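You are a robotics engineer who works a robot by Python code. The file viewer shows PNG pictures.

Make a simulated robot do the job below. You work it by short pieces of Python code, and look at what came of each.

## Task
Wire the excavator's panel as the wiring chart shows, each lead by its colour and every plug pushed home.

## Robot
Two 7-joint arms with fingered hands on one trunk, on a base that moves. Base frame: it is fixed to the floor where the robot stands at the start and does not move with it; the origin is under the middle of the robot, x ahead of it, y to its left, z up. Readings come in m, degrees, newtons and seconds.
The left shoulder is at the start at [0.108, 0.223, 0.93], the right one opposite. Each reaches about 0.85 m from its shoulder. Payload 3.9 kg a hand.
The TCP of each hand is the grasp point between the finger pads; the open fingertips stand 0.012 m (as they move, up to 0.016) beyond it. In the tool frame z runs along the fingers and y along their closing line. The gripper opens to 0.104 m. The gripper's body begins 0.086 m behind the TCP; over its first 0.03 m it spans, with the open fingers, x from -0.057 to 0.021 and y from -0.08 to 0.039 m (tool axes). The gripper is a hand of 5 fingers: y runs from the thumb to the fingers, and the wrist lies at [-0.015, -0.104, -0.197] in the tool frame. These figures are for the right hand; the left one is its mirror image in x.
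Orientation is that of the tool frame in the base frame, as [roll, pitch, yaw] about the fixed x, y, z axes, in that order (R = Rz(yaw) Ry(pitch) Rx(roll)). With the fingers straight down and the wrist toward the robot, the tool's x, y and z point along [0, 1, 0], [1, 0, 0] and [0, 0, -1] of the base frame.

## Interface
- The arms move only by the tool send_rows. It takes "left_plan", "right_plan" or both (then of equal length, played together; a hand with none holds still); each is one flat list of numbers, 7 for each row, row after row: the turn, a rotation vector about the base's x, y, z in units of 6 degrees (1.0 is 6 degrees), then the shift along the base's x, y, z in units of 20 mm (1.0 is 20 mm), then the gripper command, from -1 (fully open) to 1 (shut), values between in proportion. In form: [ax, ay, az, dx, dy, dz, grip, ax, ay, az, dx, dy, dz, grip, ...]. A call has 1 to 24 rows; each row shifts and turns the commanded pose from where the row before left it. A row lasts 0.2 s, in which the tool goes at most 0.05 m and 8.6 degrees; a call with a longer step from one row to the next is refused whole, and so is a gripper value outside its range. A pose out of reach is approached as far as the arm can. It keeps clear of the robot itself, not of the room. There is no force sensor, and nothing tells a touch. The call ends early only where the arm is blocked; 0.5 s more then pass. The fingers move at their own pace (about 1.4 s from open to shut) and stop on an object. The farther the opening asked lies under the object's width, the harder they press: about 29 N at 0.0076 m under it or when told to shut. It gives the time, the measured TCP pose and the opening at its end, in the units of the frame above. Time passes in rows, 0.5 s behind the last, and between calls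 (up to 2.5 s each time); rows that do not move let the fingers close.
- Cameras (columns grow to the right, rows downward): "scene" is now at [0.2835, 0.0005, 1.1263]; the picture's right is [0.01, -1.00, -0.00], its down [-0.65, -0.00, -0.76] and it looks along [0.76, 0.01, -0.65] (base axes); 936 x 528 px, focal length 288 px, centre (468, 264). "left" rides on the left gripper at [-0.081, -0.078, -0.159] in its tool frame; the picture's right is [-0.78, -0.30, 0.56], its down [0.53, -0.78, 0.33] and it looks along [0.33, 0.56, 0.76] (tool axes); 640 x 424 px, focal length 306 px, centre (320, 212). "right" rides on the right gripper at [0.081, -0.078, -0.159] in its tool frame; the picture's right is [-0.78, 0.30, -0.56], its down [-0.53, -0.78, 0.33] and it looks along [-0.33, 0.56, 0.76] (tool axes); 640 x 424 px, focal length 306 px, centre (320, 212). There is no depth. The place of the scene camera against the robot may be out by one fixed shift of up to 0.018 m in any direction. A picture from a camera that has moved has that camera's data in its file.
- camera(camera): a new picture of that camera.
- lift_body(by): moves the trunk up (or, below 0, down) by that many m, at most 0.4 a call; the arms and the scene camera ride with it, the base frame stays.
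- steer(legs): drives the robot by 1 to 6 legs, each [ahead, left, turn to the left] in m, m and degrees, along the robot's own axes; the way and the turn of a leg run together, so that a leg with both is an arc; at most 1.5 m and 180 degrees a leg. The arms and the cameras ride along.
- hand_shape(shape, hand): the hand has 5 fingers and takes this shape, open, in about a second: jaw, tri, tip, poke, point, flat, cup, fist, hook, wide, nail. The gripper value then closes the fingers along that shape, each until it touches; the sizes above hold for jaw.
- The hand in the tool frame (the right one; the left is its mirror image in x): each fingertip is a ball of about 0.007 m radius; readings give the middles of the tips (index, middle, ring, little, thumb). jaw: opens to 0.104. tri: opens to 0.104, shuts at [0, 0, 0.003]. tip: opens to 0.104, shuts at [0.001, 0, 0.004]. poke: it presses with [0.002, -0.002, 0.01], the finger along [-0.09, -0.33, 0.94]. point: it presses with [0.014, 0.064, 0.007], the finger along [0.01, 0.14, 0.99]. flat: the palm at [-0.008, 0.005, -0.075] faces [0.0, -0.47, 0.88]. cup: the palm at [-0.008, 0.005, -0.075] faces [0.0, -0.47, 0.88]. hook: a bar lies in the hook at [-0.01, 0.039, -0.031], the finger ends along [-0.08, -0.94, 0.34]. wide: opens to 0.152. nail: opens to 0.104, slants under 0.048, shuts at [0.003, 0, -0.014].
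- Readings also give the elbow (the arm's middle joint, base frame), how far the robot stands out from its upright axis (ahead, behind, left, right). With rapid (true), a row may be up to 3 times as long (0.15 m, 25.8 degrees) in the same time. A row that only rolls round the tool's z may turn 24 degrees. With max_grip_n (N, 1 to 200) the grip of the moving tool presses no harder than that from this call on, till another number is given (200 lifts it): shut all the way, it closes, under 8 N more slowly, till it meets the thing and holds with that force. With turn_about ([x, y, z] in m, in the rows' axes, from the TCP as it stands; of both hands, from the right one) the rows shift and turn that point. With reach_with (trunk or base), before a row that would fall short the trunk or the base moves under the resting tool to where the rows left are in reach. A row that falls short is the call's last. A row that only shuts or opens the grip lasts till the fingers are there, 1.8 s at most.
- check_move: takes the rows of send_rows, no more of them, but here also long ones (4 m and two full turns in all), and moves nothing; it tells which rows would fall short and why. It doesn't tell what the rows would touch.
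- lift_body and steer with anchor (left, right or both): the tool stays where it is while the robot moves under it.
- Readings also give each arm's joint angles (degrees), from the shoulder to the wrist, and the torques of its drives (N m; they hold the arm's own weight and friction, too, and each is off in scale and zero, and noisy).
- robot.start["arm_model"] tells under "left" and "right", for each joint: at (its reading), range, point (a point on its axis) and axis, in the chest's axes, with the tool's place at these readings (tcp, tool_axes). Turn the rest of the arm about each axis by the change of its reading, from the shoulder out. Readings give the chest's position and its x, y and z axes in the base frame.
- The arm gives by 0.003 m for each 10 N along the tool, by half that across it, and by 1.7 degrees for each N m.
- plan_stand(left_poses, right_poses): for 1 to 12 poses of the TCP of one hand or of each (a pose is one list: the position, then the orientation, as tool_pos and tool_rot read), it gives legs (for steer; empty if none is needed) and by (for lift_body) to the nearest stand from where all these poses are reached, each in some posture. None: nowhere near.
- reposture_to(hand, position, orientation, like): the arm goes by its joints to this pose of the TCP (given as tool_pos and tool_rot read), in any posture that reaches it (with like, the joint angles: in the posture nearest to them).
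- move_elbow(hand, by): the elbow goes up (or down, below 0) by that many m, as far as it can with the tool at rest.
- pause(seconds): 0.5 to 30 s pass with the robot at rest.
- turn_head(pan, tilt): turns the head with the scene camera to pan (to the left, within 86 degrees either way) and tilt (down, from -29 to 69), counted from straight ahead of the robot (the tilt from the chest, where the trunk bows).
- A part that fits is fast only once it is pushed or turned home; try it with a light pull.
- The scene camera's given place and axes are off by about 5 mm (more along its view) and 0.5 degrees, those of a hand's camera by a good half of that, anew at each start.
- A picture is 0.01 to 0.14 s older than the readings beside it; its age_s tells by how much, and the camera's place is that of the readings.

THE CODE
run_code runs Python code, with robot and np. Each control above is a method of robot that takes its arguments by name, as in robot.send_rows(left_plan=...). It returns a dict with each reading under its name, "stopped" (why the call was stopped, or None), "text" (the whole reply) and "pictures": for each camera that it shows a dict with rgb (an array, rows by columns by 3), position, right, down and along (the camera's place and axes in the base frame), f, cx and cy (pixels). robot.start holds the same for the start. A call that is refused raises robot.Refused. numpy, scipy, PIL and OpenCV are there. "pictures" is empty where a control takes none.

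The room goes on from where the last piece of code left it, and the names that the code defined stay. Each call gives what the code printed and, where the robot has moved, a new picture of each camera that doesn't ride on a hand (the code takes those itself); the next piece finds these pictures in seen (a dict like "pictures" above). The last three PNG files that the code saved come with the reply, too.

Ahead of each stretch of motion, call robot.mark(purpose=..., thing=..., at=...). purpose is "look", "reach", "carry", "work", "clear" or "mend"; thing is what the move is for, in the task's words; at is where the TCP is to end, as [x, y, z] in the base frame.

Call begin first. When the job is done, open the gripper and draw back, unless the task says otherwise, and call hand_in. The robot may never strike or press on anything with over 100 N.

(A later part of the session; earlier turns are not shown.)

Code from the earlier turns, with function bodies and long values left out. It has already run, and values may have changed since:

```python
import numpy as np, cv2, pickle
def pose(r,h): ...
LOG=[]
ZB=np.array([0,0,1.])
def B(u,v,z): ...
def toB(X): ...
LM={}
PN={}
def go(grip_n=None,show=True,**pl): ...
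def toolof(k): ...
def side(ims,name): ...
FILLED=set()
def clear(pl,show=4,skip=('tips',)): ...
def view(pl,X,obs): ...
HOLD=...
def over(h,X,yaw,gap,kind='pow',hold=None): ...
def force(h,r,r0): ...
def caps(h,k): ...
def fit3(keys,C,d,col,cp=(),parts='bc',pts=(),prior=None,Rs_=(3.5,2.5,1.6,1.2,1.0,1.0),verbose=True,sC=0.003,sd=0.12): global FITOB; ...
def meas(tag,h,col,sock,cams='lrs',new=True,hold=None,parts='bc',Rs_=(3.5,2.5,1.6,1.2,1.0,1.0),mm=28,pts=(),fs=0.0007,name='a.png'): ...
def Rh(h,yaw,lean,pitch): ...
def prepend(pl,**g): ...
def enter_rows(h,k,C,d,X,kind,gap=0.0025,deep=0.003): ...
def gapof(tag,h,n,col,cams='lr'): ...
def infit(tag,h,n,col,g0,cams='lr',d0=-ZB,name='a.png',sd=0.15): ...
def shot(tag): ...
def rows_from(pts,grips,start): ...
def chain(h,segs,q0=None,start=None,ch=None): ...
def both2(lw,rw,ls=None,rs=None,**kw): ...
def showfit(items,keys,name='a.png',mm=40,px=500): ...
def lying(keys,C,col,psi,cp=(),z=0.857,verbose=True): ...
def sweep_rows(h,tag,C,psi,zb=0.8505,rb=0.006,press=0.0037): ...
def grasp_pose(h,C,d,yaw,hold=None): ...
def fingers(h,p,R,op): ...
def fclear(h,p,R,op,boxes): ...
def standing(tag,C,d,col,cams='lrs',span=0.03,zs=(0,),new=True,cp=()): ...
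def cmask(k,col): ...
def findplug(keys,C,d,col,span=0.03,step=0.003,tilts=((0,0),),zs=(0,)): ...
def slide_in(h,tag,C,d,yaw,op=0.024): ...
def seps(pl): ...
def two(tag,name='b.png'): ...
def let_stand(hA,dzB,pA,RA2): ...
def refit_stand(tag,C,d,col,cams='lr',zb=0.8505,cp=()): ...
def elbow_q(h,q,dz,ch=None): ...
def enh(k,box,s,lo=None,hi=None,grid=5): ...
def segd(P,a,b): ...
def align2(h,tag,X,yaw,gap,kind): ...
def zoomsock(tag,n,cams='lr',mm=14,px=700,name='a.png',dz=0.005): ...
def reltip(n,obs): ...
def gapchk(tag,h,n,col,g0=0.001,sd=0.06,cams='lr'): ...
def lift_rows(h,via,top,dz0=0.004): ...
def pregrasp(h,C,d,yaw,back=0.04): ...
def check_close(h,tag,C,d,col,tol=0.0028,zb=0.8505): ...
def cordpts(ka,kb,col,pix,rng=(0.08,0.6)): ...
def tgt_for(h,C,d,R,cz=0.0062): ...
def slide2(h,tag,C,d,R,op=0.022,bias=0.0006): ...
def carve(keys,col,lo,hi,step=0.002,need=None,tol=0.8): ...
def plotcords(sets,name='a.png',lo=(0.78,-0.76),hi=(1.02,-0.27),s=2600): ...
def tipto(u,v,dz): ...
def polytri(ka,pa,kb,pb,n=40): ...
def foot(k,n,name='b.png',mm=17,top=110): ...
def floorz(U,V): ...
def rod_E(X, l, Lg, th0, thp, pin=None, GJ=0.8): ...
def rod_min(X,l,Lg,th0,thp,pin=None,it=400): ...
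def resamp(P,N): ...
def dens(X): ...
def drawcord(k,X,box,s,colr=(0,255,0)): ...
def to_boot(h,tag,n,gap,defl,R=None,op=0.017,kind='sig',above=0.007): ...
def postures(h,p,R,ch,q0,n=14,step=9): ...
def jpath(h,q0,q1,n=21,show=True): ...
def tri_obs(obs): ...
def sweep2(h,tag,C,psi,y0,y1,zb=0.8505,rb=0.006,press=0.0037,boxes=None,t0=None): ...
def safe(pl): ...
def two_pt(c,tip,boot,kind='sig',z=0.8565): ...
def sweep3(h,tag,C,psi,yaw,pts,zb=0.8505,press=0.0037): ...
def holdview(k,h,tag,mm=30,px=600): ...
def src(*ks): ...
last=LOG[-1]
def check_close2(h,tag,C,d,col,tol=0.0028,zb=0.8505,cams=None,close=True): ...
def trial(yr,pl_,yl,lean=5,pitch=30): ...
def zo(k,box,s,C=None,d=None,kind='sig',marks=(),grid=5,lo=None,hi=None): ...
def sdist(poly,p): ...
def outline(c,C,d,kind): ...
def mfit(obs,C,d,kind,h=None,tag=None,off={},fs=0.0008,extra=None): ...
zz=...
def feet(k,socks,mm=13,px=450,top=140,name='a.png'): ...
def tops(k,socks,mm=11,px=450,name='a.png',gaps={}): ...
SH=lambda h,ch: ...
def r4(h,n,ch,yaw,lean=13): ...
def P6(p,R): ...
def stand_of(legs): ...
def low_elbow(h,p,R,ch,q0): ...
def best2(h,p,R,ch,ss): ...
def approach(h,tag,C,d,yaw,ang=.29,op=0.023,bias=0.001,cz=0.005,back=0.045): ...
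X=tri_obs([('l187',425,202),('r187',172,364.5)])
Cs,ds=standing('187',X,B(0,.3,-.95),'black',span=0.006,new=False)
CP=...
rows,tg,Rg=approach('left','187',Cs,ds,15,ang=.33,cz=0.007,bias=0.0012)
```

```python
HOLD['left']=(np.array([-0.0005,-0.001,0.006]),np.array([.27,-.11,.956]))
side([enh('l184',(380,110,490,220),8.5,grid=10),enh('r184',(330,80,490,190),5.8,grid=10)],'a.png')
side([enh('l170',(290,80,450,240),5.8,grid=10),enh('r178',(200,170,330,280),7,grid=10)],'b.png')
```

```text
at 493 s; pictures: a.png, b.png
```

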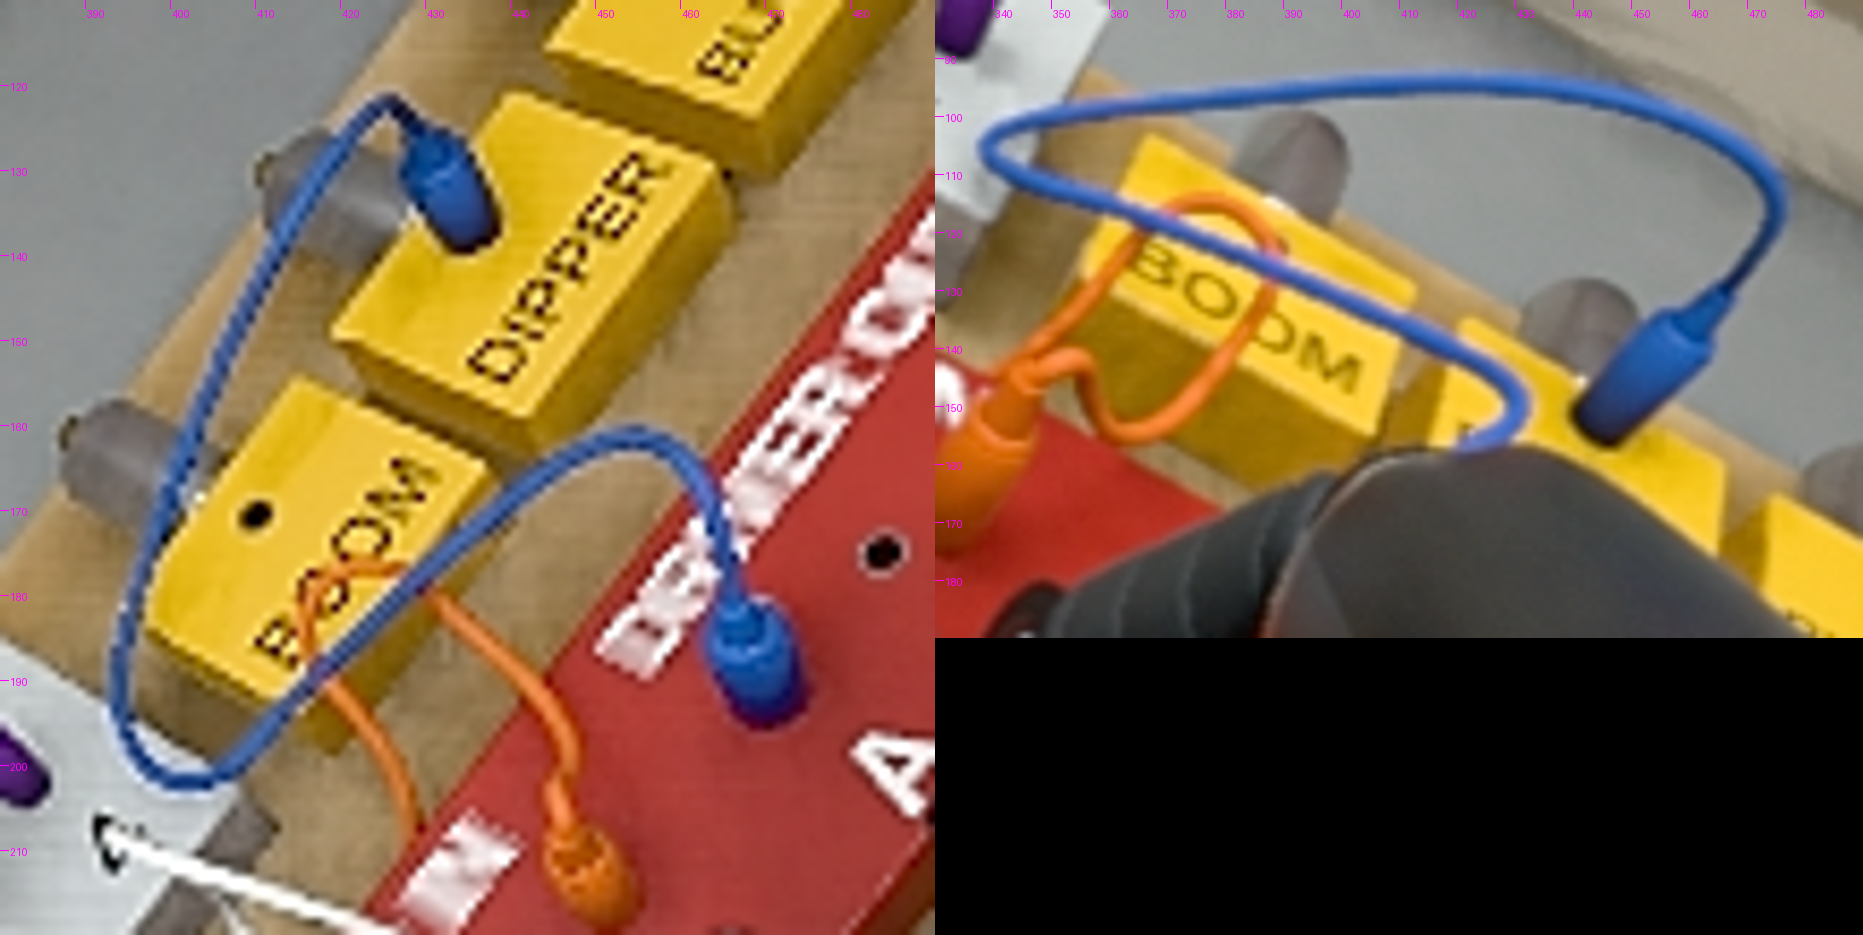

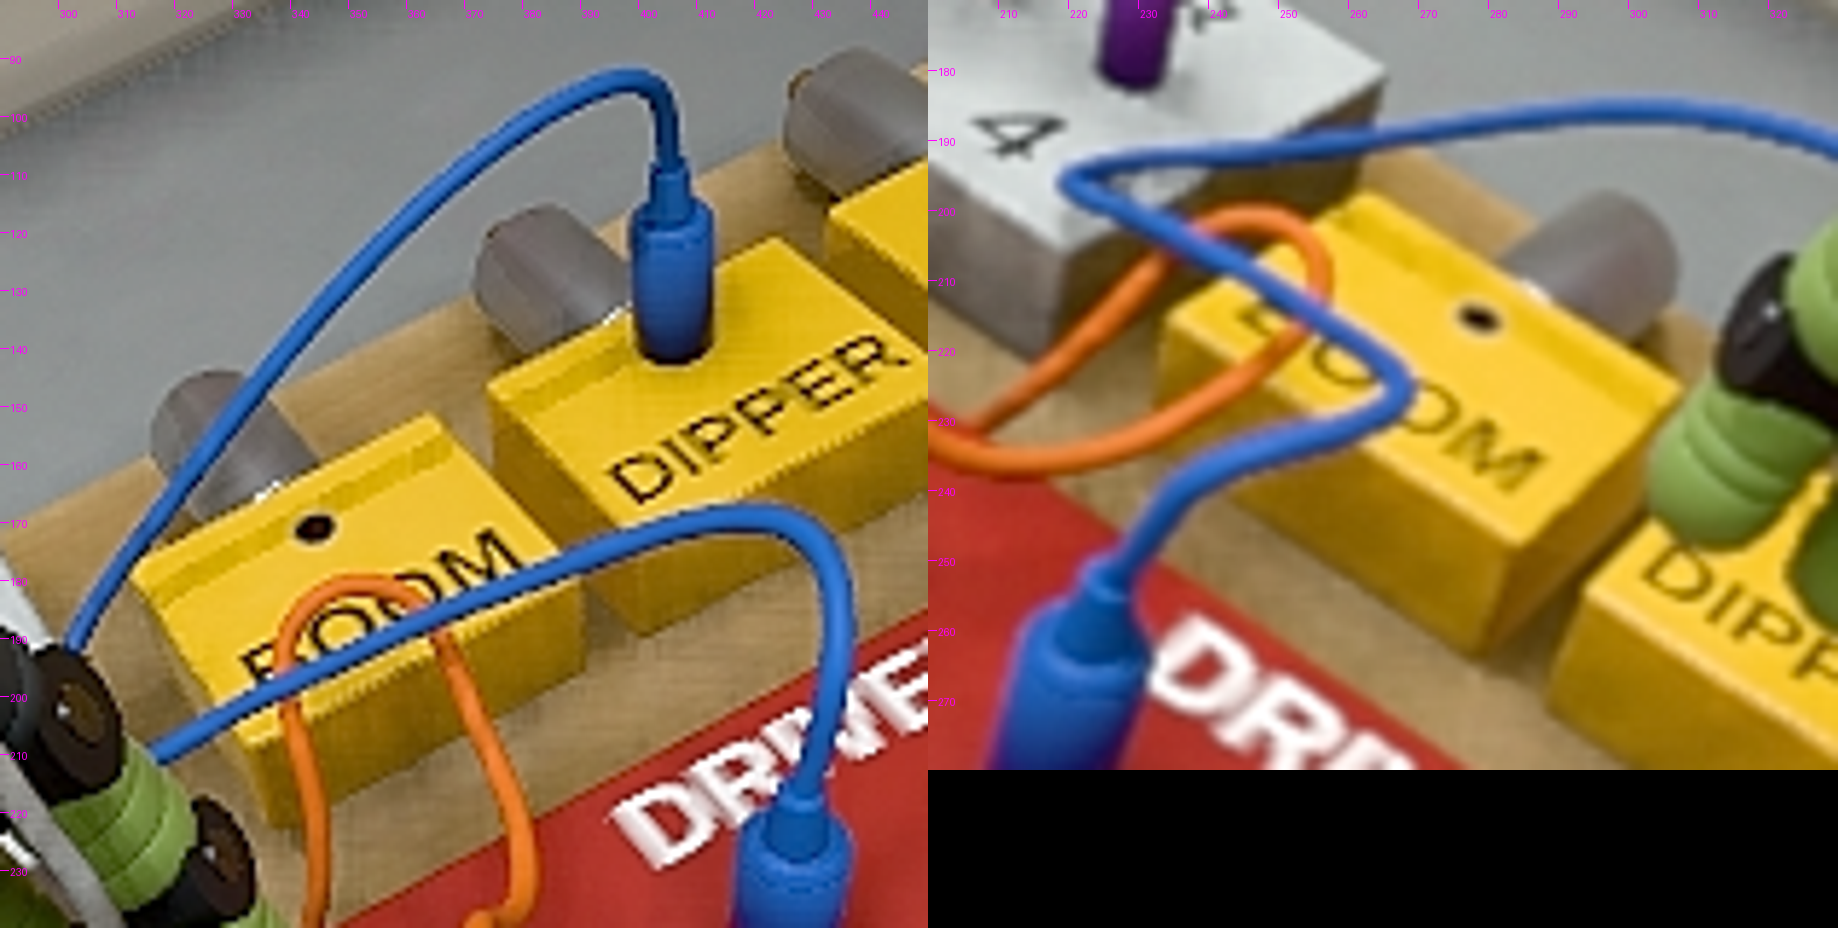

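```python
br=[(467,131),(473,122),(475.5,114),(470,105),(452,97),(422,94),(390,95.5),(360,98.5),(343,102),(339,105.5),(343,110),(360,115),(385,125),(410,135),(425,143),(430.5,150),(427,155),(420,158)]
polytri('l184',[(425.5,121.7),(421,126),(412.5,139),(406,153),(400.5,167),(396,179),(394,191),(395.5,198.5),(401,202),(407,200),(417,189),(429,179),(441,167),(453,161.5),(461,165),(464.5,173)],'r184',br)
print(); polytri('l184',[(428,207),(424,198),(416,188),(416,181),(421,177),(428,178),(434,184),(444,193),(447,200)],'r184',[(341,145),(355,133),(364,122),(371,115.5),(378,114),(385,118),(388,124),(384,137),(375,148),(365,154),(359,152),(356,144),(352,142)])
print(toB(LM['Boom']),toB(LM['Dipper']),toB(LM['Bucket']),toB(LM['Slew']),toB(LM['BT']),toB(LM['PW']))
```

```text
(425.5, 121.7) [[0.9452, -0.5527, 0.0472], [0.9535, -0.558, 0.0351]]
(421, 126) [[0.9373, -0.5375, 0.062]]
(412.5, 139) [[0.9383, -0.5146, 0.0584]]
(406, 153) [[0.94, -0.4933, 0.0474]]
(400.5, 167) [[0.9432, -0.4729, 0.0313], [0.986, -0.4884, -0.0343]]
(396, 179) [[0.9464, -0.4546, 0.0157], [0.9761, -0.4635, -0.0311]]
(394, 191) [[0.9431, -0.4369, 0.0032], [0.9598, -0.4409, -0.024]]
(395.5, 198.5) [[0.9344, -0.4276, -0.0012], [0.9402, -0.4288, -0.011]]
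(401, 202) [[0.9174, -0.4264, 0.0062]]
(407, 200) [[0.8992, -0.4314, 0.0269], [0.9078, -0.4337, 0.0112]]
(417, 189) [[0.882, -0.4493, 0.0537], [0.8988, -0.4553, 0.0227]]
(429, 179) [[0.8634, -0.4648, 0.0776], [0.8859, -0.4753, 0.0347]]
(441, 167) [[0.8497, -0.4812, 0.0965], [0.8767, -0.497, 0.0442]]
(453, 161.5) [[0.8343, -0.4898, 0.1096], [0.8625, -0.509, 0.0521], [0.8703, -0.5143, 0.0364]]
(461, 165) [[0.8197, -0.4873, 0.1167], [0.8442, -0.5051, 0.0636], [0.8479, -0.5078, 0.0555]]
(464.5, 173) [[0.8086, -0.479, 0.1204], [0.8272, -0.4925, 0.0776]]

(428, 207) []
(424, 198) [[0.89, -0.4518, 0.0018]]
(416, 188) [[0.9051, -0.4573, 0.0158]]
(416, 181) [[0.9063, -0.4649, 0.0271]]
(421, 177) [[0.9034, -0.4743, 0.0269], [0.9287, -0.4852, -0.0185]]
(428, 178) [[0.9002, -0.4815, 0.0122]]
(434, 184) [[0.8645, -0.4673, 0.0539], [0.8865, -0.4777, 0.0098]]
(444, 193) [[0.8349, -0.4577, 0.0743], [0.8592, -0.4699, 0.0202]]
(447, 200) [[0.826, -0.4515, 0.0734], [0.8456, -0.461, 0.0276]]
[ 0.9429 -0.4818  0.8867] [ 0.9417 -0.5535  0.8867] [ 0.9402 -0.6255  0.8867] [ 0.9389 -0.6973  0.8867] [ 0.8335 -0.7224  0.8869] [ 0.8322 -0.6418  0.8865]
at 493 s; pictures: none, as the robot has not moved
```

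```python
def trialB(n,yr,pl_,yl,lean,pitch,via=None,lvia=None,show=True):
    pR,RR=over('right',LM[n],yr,0.008,'pow'); b=toB(LM[n])
    rw=(via or [(B(.80,b[1]-.005,1.10),Rh('right',yr/2-5,13,10),1)])+[(pR+B(-.040,0,.085),RR,1),(pR+B(-.030,0,.016),RR,1,0.016),(pR+B(-.014,0,.003),RR,1,0.008),(pR,RR,1,0.007)]
    lw=(lvia or [(B(.705,-.405,.91),Rh('left',5,7,18),1)])+[(B(*pl_),Rh('left',yl,lean,pitch),1)]
    pl=both2(lw,rw,vmax=0.022); view(pl,LM[n]+ZB*0.008,'left')
    p2={h:np.vstack([v,[0,0,0,0,0,-0.9*(h=='right'),1]]) for h,v in pl.items()}; clear(p2,4); print(); return pl,pR,RR
for a in [(0,(.765,-.385,.925),-10,7,28),(0,(.765,-.375,.92),-22,10,25),(0,(.77,-.39,.92),-30,14,25)]: pl,pR,RR=trialB('Boom',*a)
```

```text
left 22 q [  94.    6. -111.  103.   18.  -79.  115.] elbow end [ 0.63 -0.03  1.16] minV -0.118 minZ 1.108 wrist [ 0.59 -0.31  1.05] err 0.0 margin 14.0
right 22 q [ 69.  27. -51.  62.  53. -60.  24.] elbow end [ 0.53 -0.62  1.05] minV -0.722 minZ 1.044 wrist [ 0.82 -0.53  1.1 ] err 0.0 margin 16.0
[(0.019, 'r:pDipper', 21, 'little'), (0.042, 'l:pIB', 21, 'fing'), (0.042, 'r:pOA', 16, 'thumb'), (0.045, 'r:pR4', 21, 'tips'), (0.047, 'l:pIA', 21, 'fing')]
left cam sees at [375. 152.] dist 0.375 elev 22.0 az -11 [(0.029, 'r:thumb'), (0.045, 'r:fing'), (0.046, 'l:fing')]
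head [(0.018, 'r:thumb'), (0.033, 'l:mcp'), (0.036, 'r:thenar')]
[(0.005, 'r:pDipper', 22, 'little'), (0.042, 'l:pIB', 21, 'fing'), (0.042, 'r:pOA', 16, 'thumb'), (0.045, 'r:pR4', 22, 'tips')]

left 22 q [  94.   15. -111.  106.   15.  -60.  109.] elbow end [0.63 0.02 1.16] minV -0.118 minZ 1.109 wrist [ 0.62 -0.26  1.05] err 0.0 margin 14.0
right 22 q [ 69.  27. -51.  62.  53. -60.  24.] elbow end [ 0.53 -0.62  1.05] minV -0.722 minZ 1.044 wrist [ 0.82 -0.53  1.1 ] err 0.0 margin 16.0
[(0.019, 'r:pDipper', 21, 'little'), (0.034, 'l:gear', 21, 'cuff'), (0.037, 'l:pIB', 21, 'fing'), (0.039, 'l:pIA', 21, 'fing'), (0.042, 'r:pOA', 16, 'thumb')]
left cam sees at [340. 155.] dist 0.386 elev 23.0 az -19 [(0.028, 'l:fing'), (0.031, 'r:thumb'), (0.034, 'l:mcp')]
head [(0.018, 'r:thumb'), (0.036, 'r:thenar'), (0.043, 'r:fing')]
[(0.005, 'r:pDipper', 22, 'little'), (0.034, 'l:gear', 22, 'cuff'), (0.037, 'l:pIB', 22, 'fing'), (0.039, 'l:pIA', 21, 'fing')]

left 22 q [  93.   18. -110.  102.   14.  -44.  106.] elbow end [0.63 0.04 1.15] minV -0.117 minZ 1.109 wrist [ 0.65 -0.25  1.05] err 0.0 margin 14.0
right 22 q [ 69.  27. -51.  62.  53. -60.  24.] elbow end [ 0.53 -0.62  1.05] minV -0.722 minZ 1.044 wrist [ 0.82 -0.53  1.1 ] err 0.0 margin 16.0
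[(0.019, 'r:pDipper', 21, 'little'), (0.02, 'l:gear', 21, 'flange'), (0.032, 'l:pIA', 21, 'little'), (0.032, 'l:pIB', 21, 'fing'), (0.034, 'l:pIC', 21, 'fing')]
left cam sees at [308. 176.] dist 0.382 elev 23.0 az -22 [(0.005, 'l:fing'), (0.016, 'l:mcp'), (0.029, 'l:palm')]
head [(0.018, 'r:thumb'), (0.034, 'l:mcp'), (0.036, 'r:thenar')]
[(0.005, 'r:pDipper', 22, 'little'), (0.02, 'l:gear', 22, 'flange'), (0.032, 'l:pIA', 22, 'little'), (0.032, 'l:pIB', 22, 'fing')]
at 493 s; pictures: none, as the robot has not moved
```

```python
pl,pR,RR=trialB('Boom',0,(.765,-.375,.92),-20,10,25); seps(pl)
if safe(pl):
    robot.mark(purpose='carry',thing='black lead: plug to BOOM MOTOR',at=[float(x) for x in pR])
    r=go(**pl); print(np.array(r['left_fingertips'])[[0,1,4]].tolist(),np.array(r['right_fingertips'])[[0,1,4]].tolist())
    C,d,H=meas('189','right','black','Boom',parts='bc',name=None); two('189'); zz('189',C,d,'pow',[LM['Boom']],mm=30)
```

```text
left 22 q [  94.   14. -111.  106.   16.  -62.  110.] elbow end [0.63 0.02 1.16] minV -0.118 minZ 1.108 wrist [ 0.61 -0.27  1.05] err 0.0 margin 14.0
right 22 q [ 69.  27. -51.  62.  53. -60.  24.] elbow end [ 0.53 -0.62  1.05] minV -0.722 minZ 1.044 wrist [ 0.82 -0.53  1.1 ] err 0.0 margin 16.0
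[(0.019, 'r:pDipper', 21, 'little'), (0.037, 'l:gear', 21, 'cuff'), (0.037, 'l:pIB', 21, 'fing'), (0.039, 'l:pIA', 21, 'fing'), (0.042, 'r:pOA', 16, 'thumb')]
left cam sees at [345. 152.] dist 0.384 elev 23.0 az -18 [(0.03, 'r:thumb'), (0.031, 'l:fing'), (0.037, 'l:mcp')]
head [(0.018, 'r:thumb'), (0.036, 'r:thenar'), (0.043, 'r:fing')]
[(0.005, 'r:pDipper', 22, 'little'), (0.037, 'l:gear', 21, 'cuff'), (0.037, 'l:pIB', 22, 'fing'), (0.039, 'l:pIA', 21, 'fing')]

sep [0.27, 0.26, 0.25, 0.24, 0.23, 0.23, 0.23, 0.23, 0.23, 0.23, 0.22, 0.22, 0.21, 0.21, 0.2, 0.2, 0.2, 0.2, 0.2, 0.2, 0.21, 0.21]
zL [0.88, 0.89, 0.89, 0.9, 0.9, 0.91, 0.91, 0.91, 0.91, 0.91, 0.91, 0.92, 0.92, 0.92, 0.92, 0.92, 0.92, 0.92, 0.92, 0.92, 0.92, 0.92]
zR [1.14, 1.13, 1.12, 1.12, 1.11, 1.09, 1.08, 1.07, 1.05, 1.04, 1.02, 1.01, 0.99, 0.97, 0.96, 0.94, 0.94, 0.93, 0.93, 0.92, 0.92, 0.92]
safe
t 497.7 stopped None base [0.322, -0.1488, 12.6] chest [0.3109, -0.1516, 1.1579]
  left [0.8427, -0.1278, 0.9191] [154.8, 9.1, 83.1] open 0.0053 q [82.3, 17.0, -97.8, 106.0, 13.8, -65.5, 96.1] elbow [0.5862, 0.2173, 1.0929]
  right [1.0436, -0.1767, 0.9216] [175.5, -11.8, 108.1] open 0.0047 q [69.4, 26.6, -50.5, 62.4, 52.9, -60.4, 24.1] elbow [0.6983, -0.4291, 1.0481]
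[[-0.0099, 0.009, 0.0045], [0.0081, 0.0069, 0.0032], [-0.0001, -0.0122, 0.0016]] [[0.0092, 0.0052, 0.0022], [-0.0091, 0.011, 0.0047], [-0.0005, -0.01, 0.0022]]
l189 8 marks rms 0.16 pn [ 0.   0.2 -1.4] [-0.02  0.06 -0.04]
r189 no marks
s189 8 marks rms 0.16 pn [-0.4  0.1  0.1] [-0.01 -0.02 -0.01]
predicted tip-socket mm [0.4 1.1 9.4] d [-0.003  0.007 -0.999]
fit n [12, 9, 7] rms 0.82 C [ 0.9448 -0.4817  0.9172] d [ 0.066  0.114 -0.991] sd mm [0.35 0.1  0.36] deg [1.1 0.8]
in tool [-0.0021  0.0023  0.0061] [-0.094 -0.012  0.995] finger dist [11.2 11.3 12.4]
tip-socket mm [3.3 2.7 8.4] centre-socket [ 1.8  0.2 30.5]
at 499 s; pictures: scene, b.png, a.png
```

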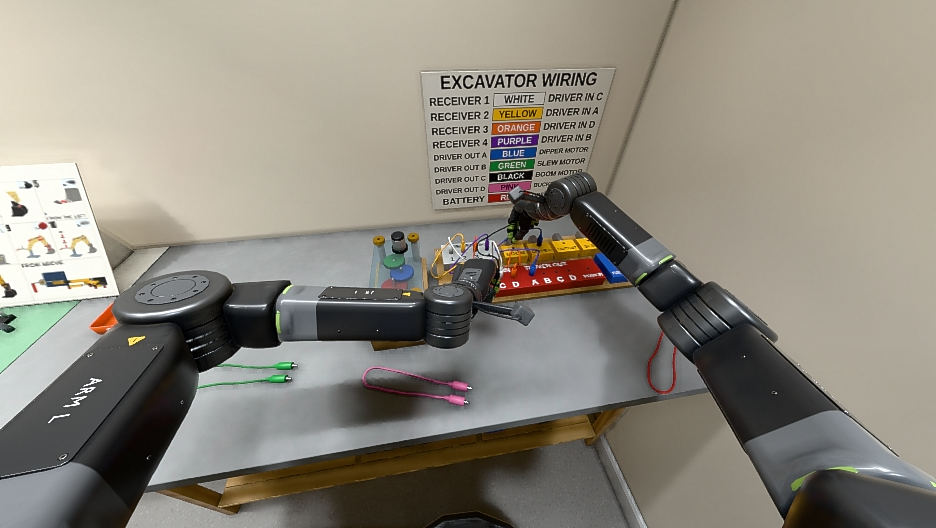

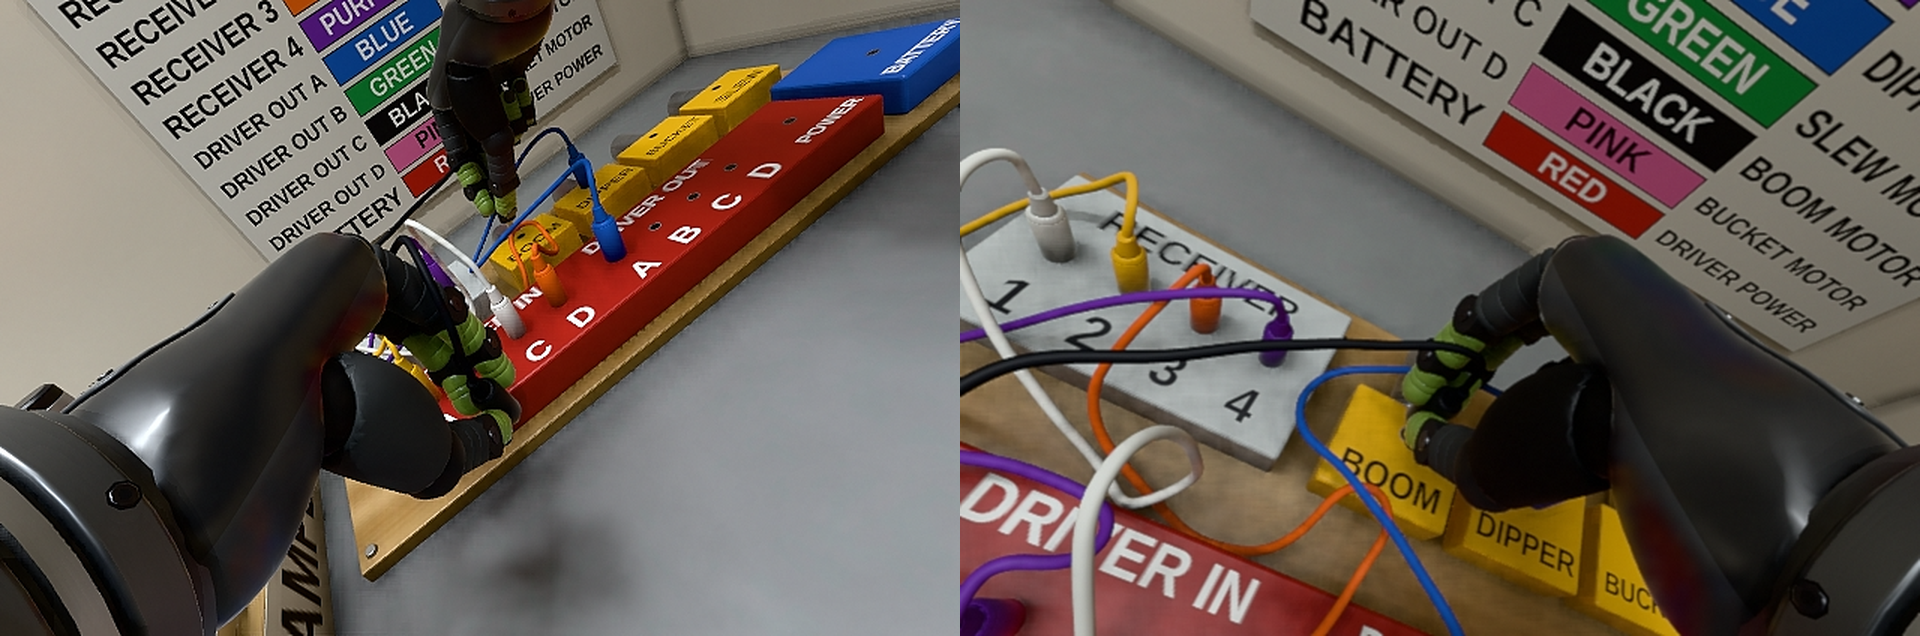

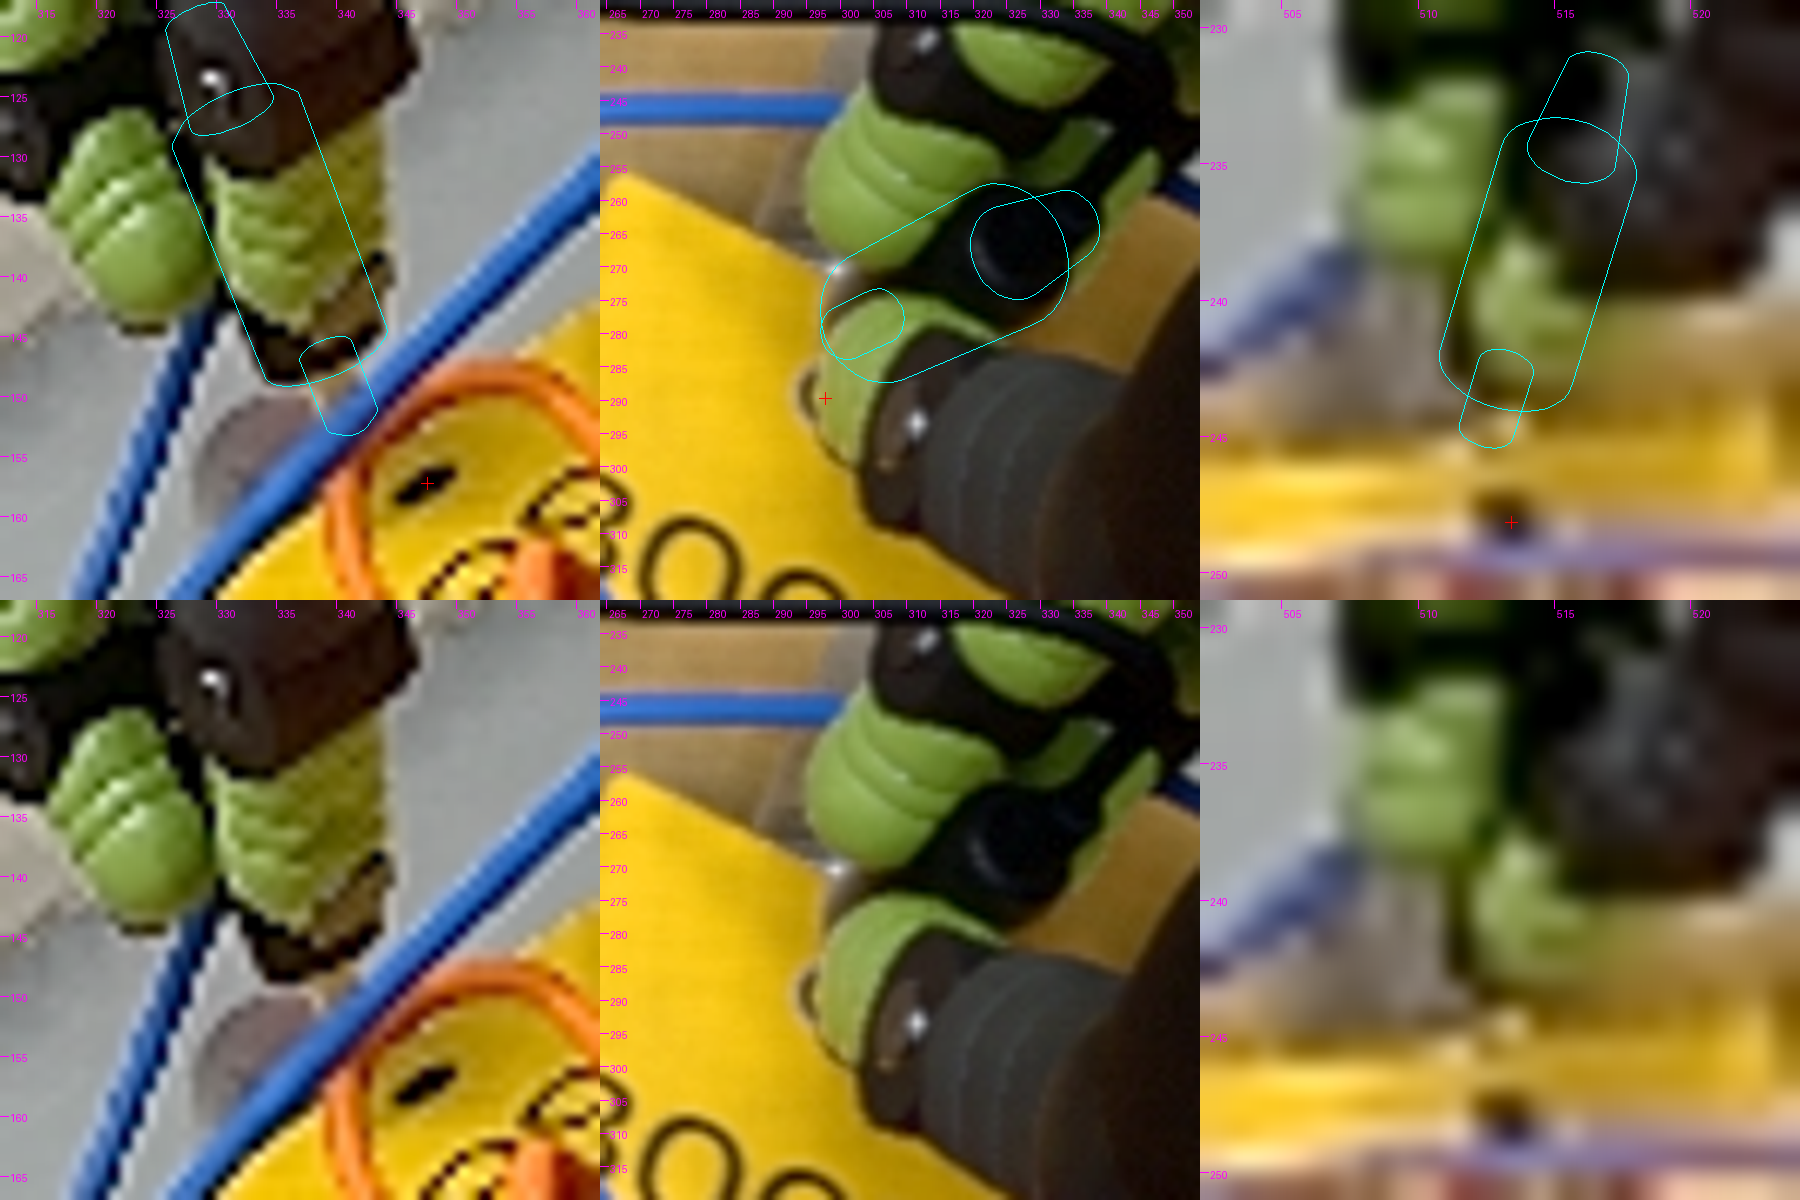

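```python
HOLD['right']=H
rows,pn=enter_rows('right','189',C,d,LM['Boom'],'pow',gap=0.0025,deep=0.0035)
if safe({'right':rows}):
    robot.mark(purpose='work',thing='black lead: plug into BOOM MOTOR',at=[float(x) for x in LM['Boom']+ZB*0.018])
    FILLED.add('Boom'); r0=last; r=go(right=rows); print(force('right',r,r0),np.array(r['right_fingertips'])[[0,1,4]].tolist())
    shot('190'); pT,RT=toolof('r190'); C=pT+RT@HOLD['right'][0]; d=RT@HOLD['right'][1]; print('tip-socket by hold',(toB(C+d*.02225-LM['Boom'])*1000).round(1),toB(d).round(3))
    zz('190',C,d,'pow',[LM['Boom']],mm=28)
```

```text
turn 7.6 shift mm [-1.4  0.5 -5.7]
safe
t 502.9 stopped None base [0.322, -0.1488, 12.6] chest [0.3093, -0.1517, 1.1577]
  right [1.0414, -0.1756, 0.9138] [179.2, -5.1, 107.5] open 0.0049 q [72.0, 23.6, -53.9, 59.0, 49.1, -64.8, 23.9] elbow [0.7047, -0.4108, 1.0589]
(array([-3.5, -1.4,  5.1]), array([-2.12, -1.52, -1.31, -1.64,  0.08, -0.58, -0.13])) [[0.0092, 0.0052, 0.0022], [-0.0091, 0.011, 0.0047], [-0.0005, -0.01, 0.0022]]
tip-socket by hold [ 1.7  1.1 -1.9] [ 0.002 -0.004 -1.   ]
at 504 s; pictures: scene, a.png
```

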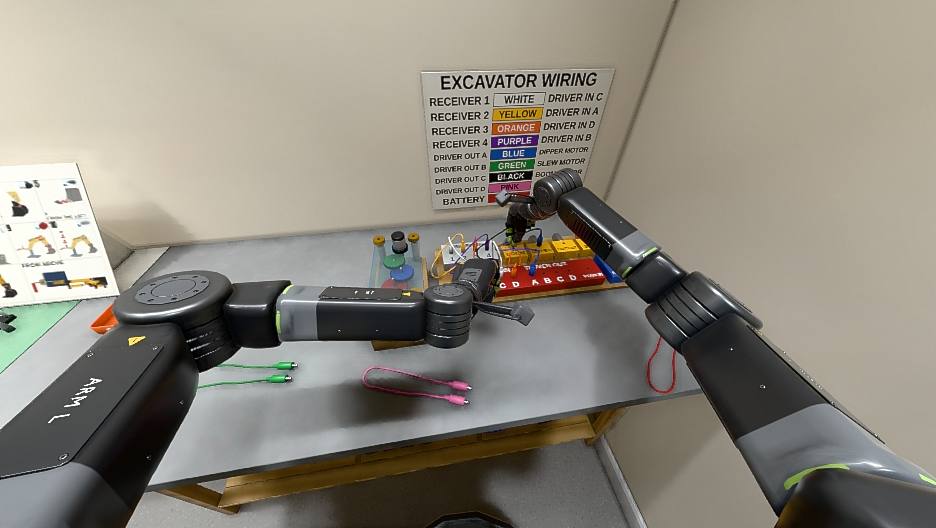

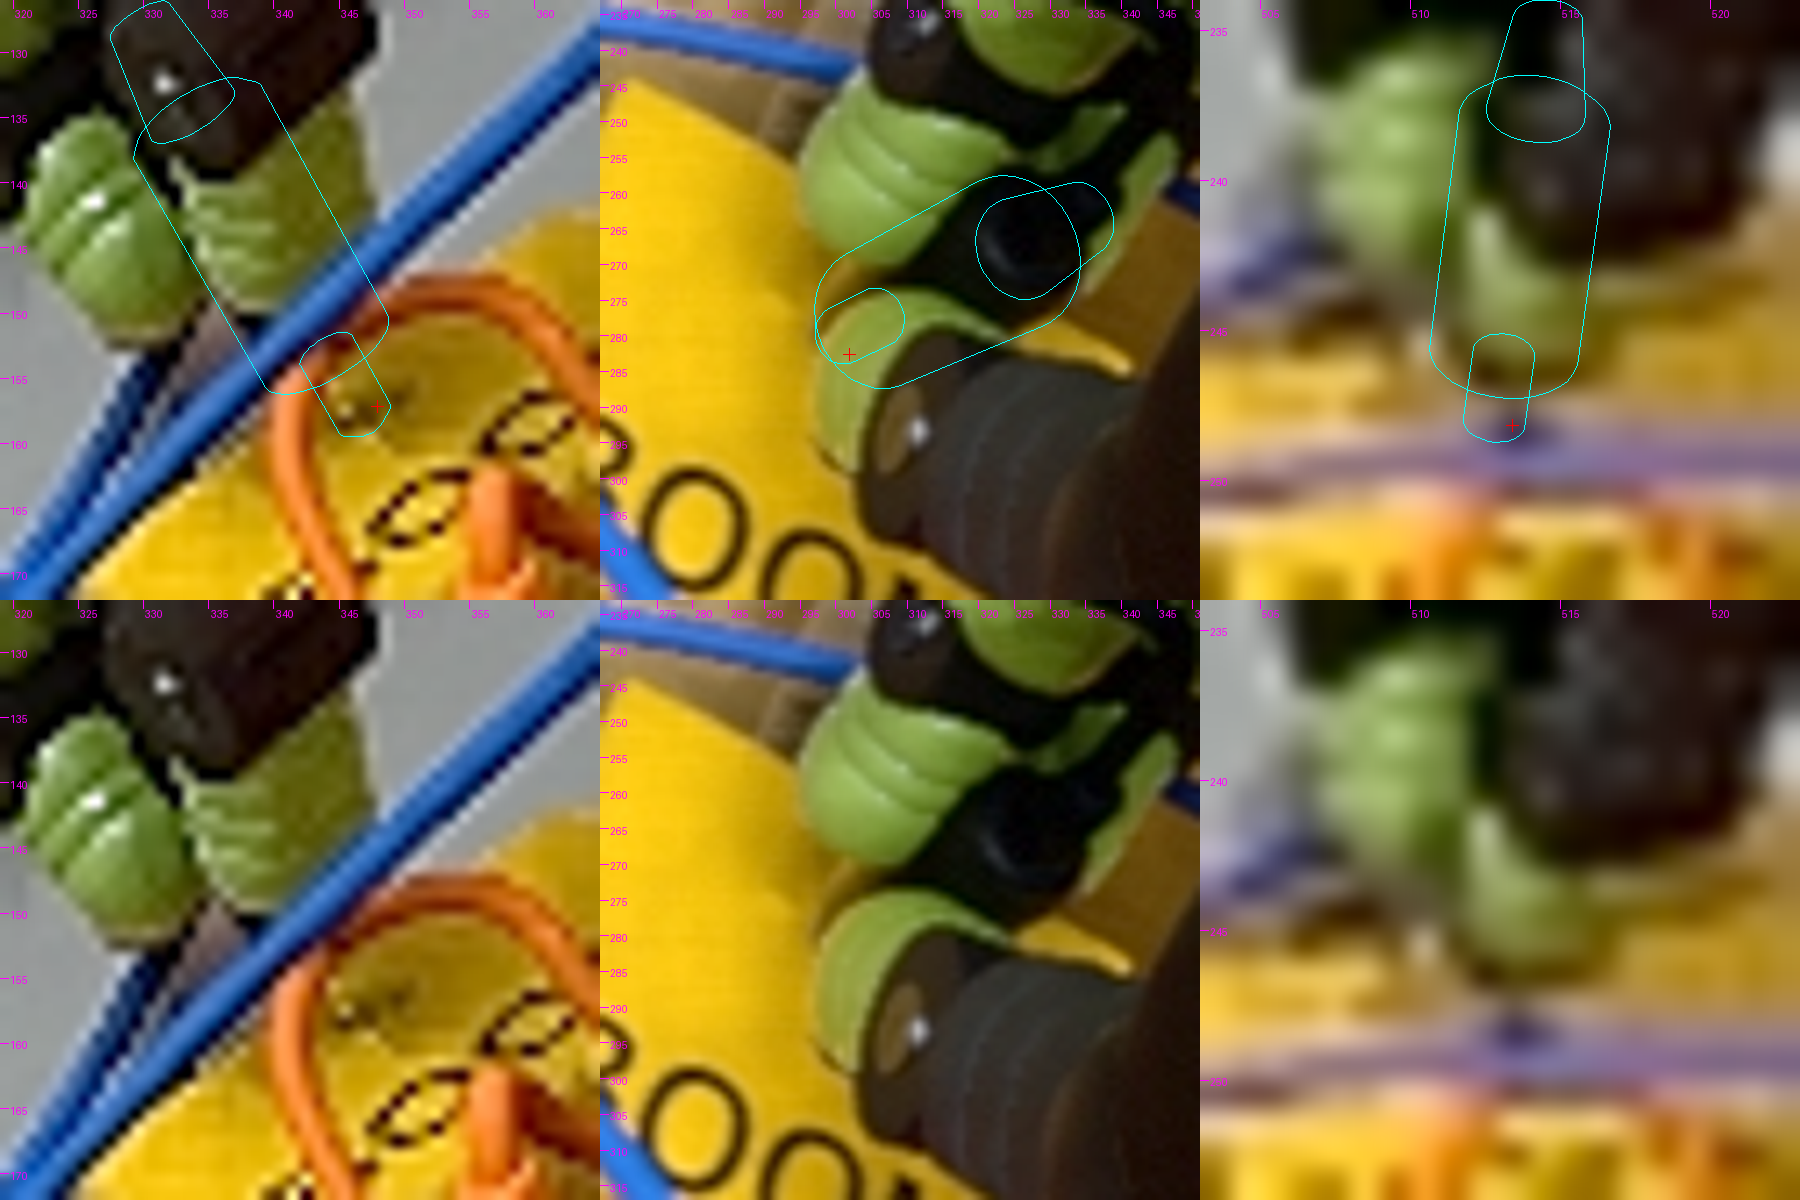

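```python
side([zo('l189',(336,144,358,166),28,marks=[LM['Boom']]),zo('l190',(336,144,358,166),28,marks=[LM['Boom']]),zo('l190',(336,144,358,166),28,lo=60,hi=200)],'a.png')
C2,d2=fit3(['l190','r190','s190'],C-d*0.001,d,'black',caps('right','190'),parts='bc',Rs_=(2.5,1.6,1.2,1.0,1.0)); print('tip-socket',(toB(C2+d2*.02225-LM['Boom'])*1000).round(1))
side([zo('r189',(290,250,345,300),12,lo=0,hi=70),zo('r190',(290,250,345,300),12,lo=0,hi=70)],'b.png'); print(PN['l190'],PN.get('r190'))
for L in LOG:
    if 116<L['t']<122 or 125<L['t']<135: print(L['t'],toB(L['right_tool_pos' if L['t']<123 else 'left_tool_pos']).round(4),force('right' if L['t']<123 else 'left',L,[x for x in LOG if abs(x['t']-(116.5 if L['t']<123 else 125.7))<.01][0])[0])
```

```text
fit n [13, 8, 6] rms 0.94 C [ 0.9443 -0.4809  0.9085] d [-0.063 -0.057 -0.996] sd mm [0.7  0.16 0.57] deg [2.  1.5]
tip-socket [-0.1 -0.3 -0.5]
[-0.0003  0.0001 -0.0011  0.0001  0.0013 -0.0004] None
116.5 [ 0.9415 -0.5574  0.9184] [0. 0. 0.]
117.5 [ 0.9416 -0.5577  0.9129] [-1.6 -0.1  4. ]
118.6 [ 0.9421 -0.557   0.909 ] [-2.  -0.4  9.7]
119.5 [ 0.9429 -0.5584  0.9038] [-1.5 -3.6 14.1]
120.3 [ 0.9386 -0.558   0.8972] [-4.1 -2.3 14.9]
121.2 [ 0.9386 -0.5558  0.898 ] [-9.7  0.9  1.5]
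121.9 [ 0.9371 -0.5562  0.8983] [ 0.7  0.6 -5.3]
125.7 [ 0.8354 -0.4923  0.9222] [0. 0. 0.]
127.0 [ 0.8336 -0.4911  0.9132] [-0.1  1.2  2. ]
128.1 [ 0.8304 -0.4939  0.9085] [-1.3  0.  14.6]
128.9 [ 0.8291 -0.4935  0.9041] [-1.2 -3.2 13.7]
132.4 [ 0.8354 -0.4937  0.9279] [1.  0.4 0.6]
134.4 [ 0.8371 -0.4906  0.922 ] [ 4.   1.6 19.9]
at 504 s; pictures: a.png, b.png
```

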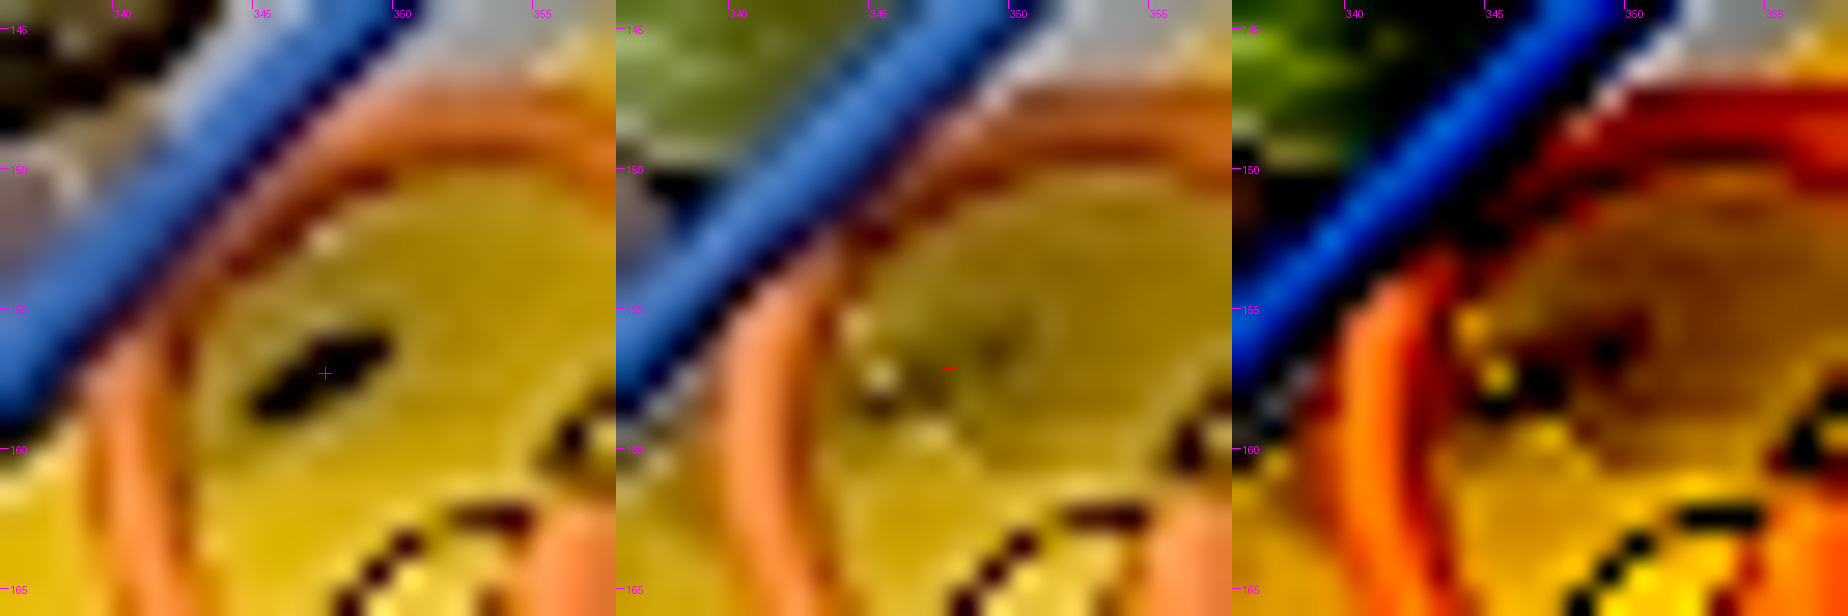

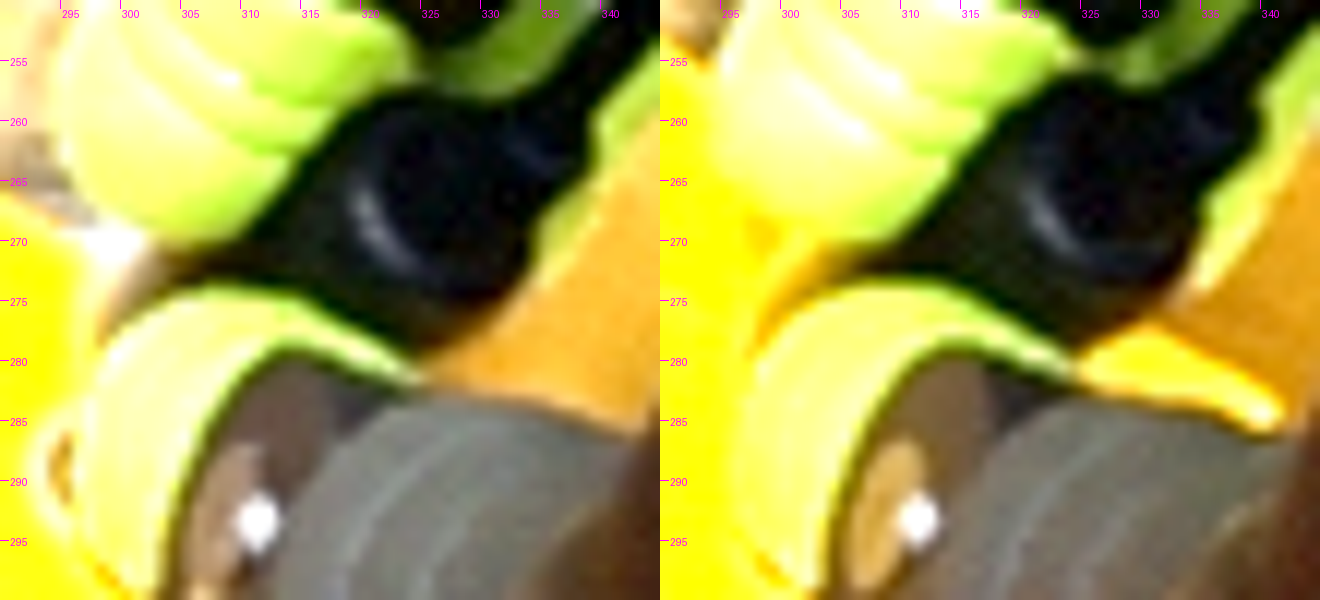

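```python
rF=r0
rows=np.zeros((7,7)); rows[:,6]=1; rows[0,3:6]=B(-.0014,-.001,-.001)/0.02; rows[1:,3:6]=B(-.002,0,-.0185)/0.02/6
r1=last; r=go(grip_n=13,right=rows); print((toB(pose(r,'right')[0]-pose(r1,'right')[0])*1000).round(1),force('right',r,rF)[0],np.array(r['right_fingertips'])[[0,1,4]].tolist())
shot('191'); pT,RT=toolof('r191'); C=pT+RT@HOLD['right'][0]; d=RT@HOLD['right'][1]; print('gap by hold',(toB(C+d*.01325-LM['Boom'])*1000).round(1))
zz('191',LM['Boom']+ZB*0.01325,-ZB,'pow',[LM['Boom']],mm=28,X=LM['Boom']+ZB*0.014)
side([zo('r191',(290,245,345,295),12,LM['Boom']+ZB*0.01325,-ZB,'pow',lo=0,hi=70),zo('r191',(290,245,345,295),12,lo=0,hi=70)],'b.png')
```

```text
t 508.3 stopped None base [0.322, -0.1488, 12.6] chest [0.3072, -0.1509, 1.1569]
  right [1.0413, -0.1773, 0.901] [178.5, -5.2, 107.6] open 0.0051 q [70.4, 23.9, -53.8, 59.3, 48.3, -62.8, 23.9] elbow [0.699, -0.4154, 1.048]
[ -0.6  -1.6 -12.8] [-0.8 -0.6 14.4] [[0.01, 0.0032, 0.0035], [-0.0095, 0.0123, 0.0046], [0.001, -0.009, 0.0017]]
gap by hold [ 0.1 -0.7 -5.6]
at 508 s; pictures: scene, a.png, b.png
```

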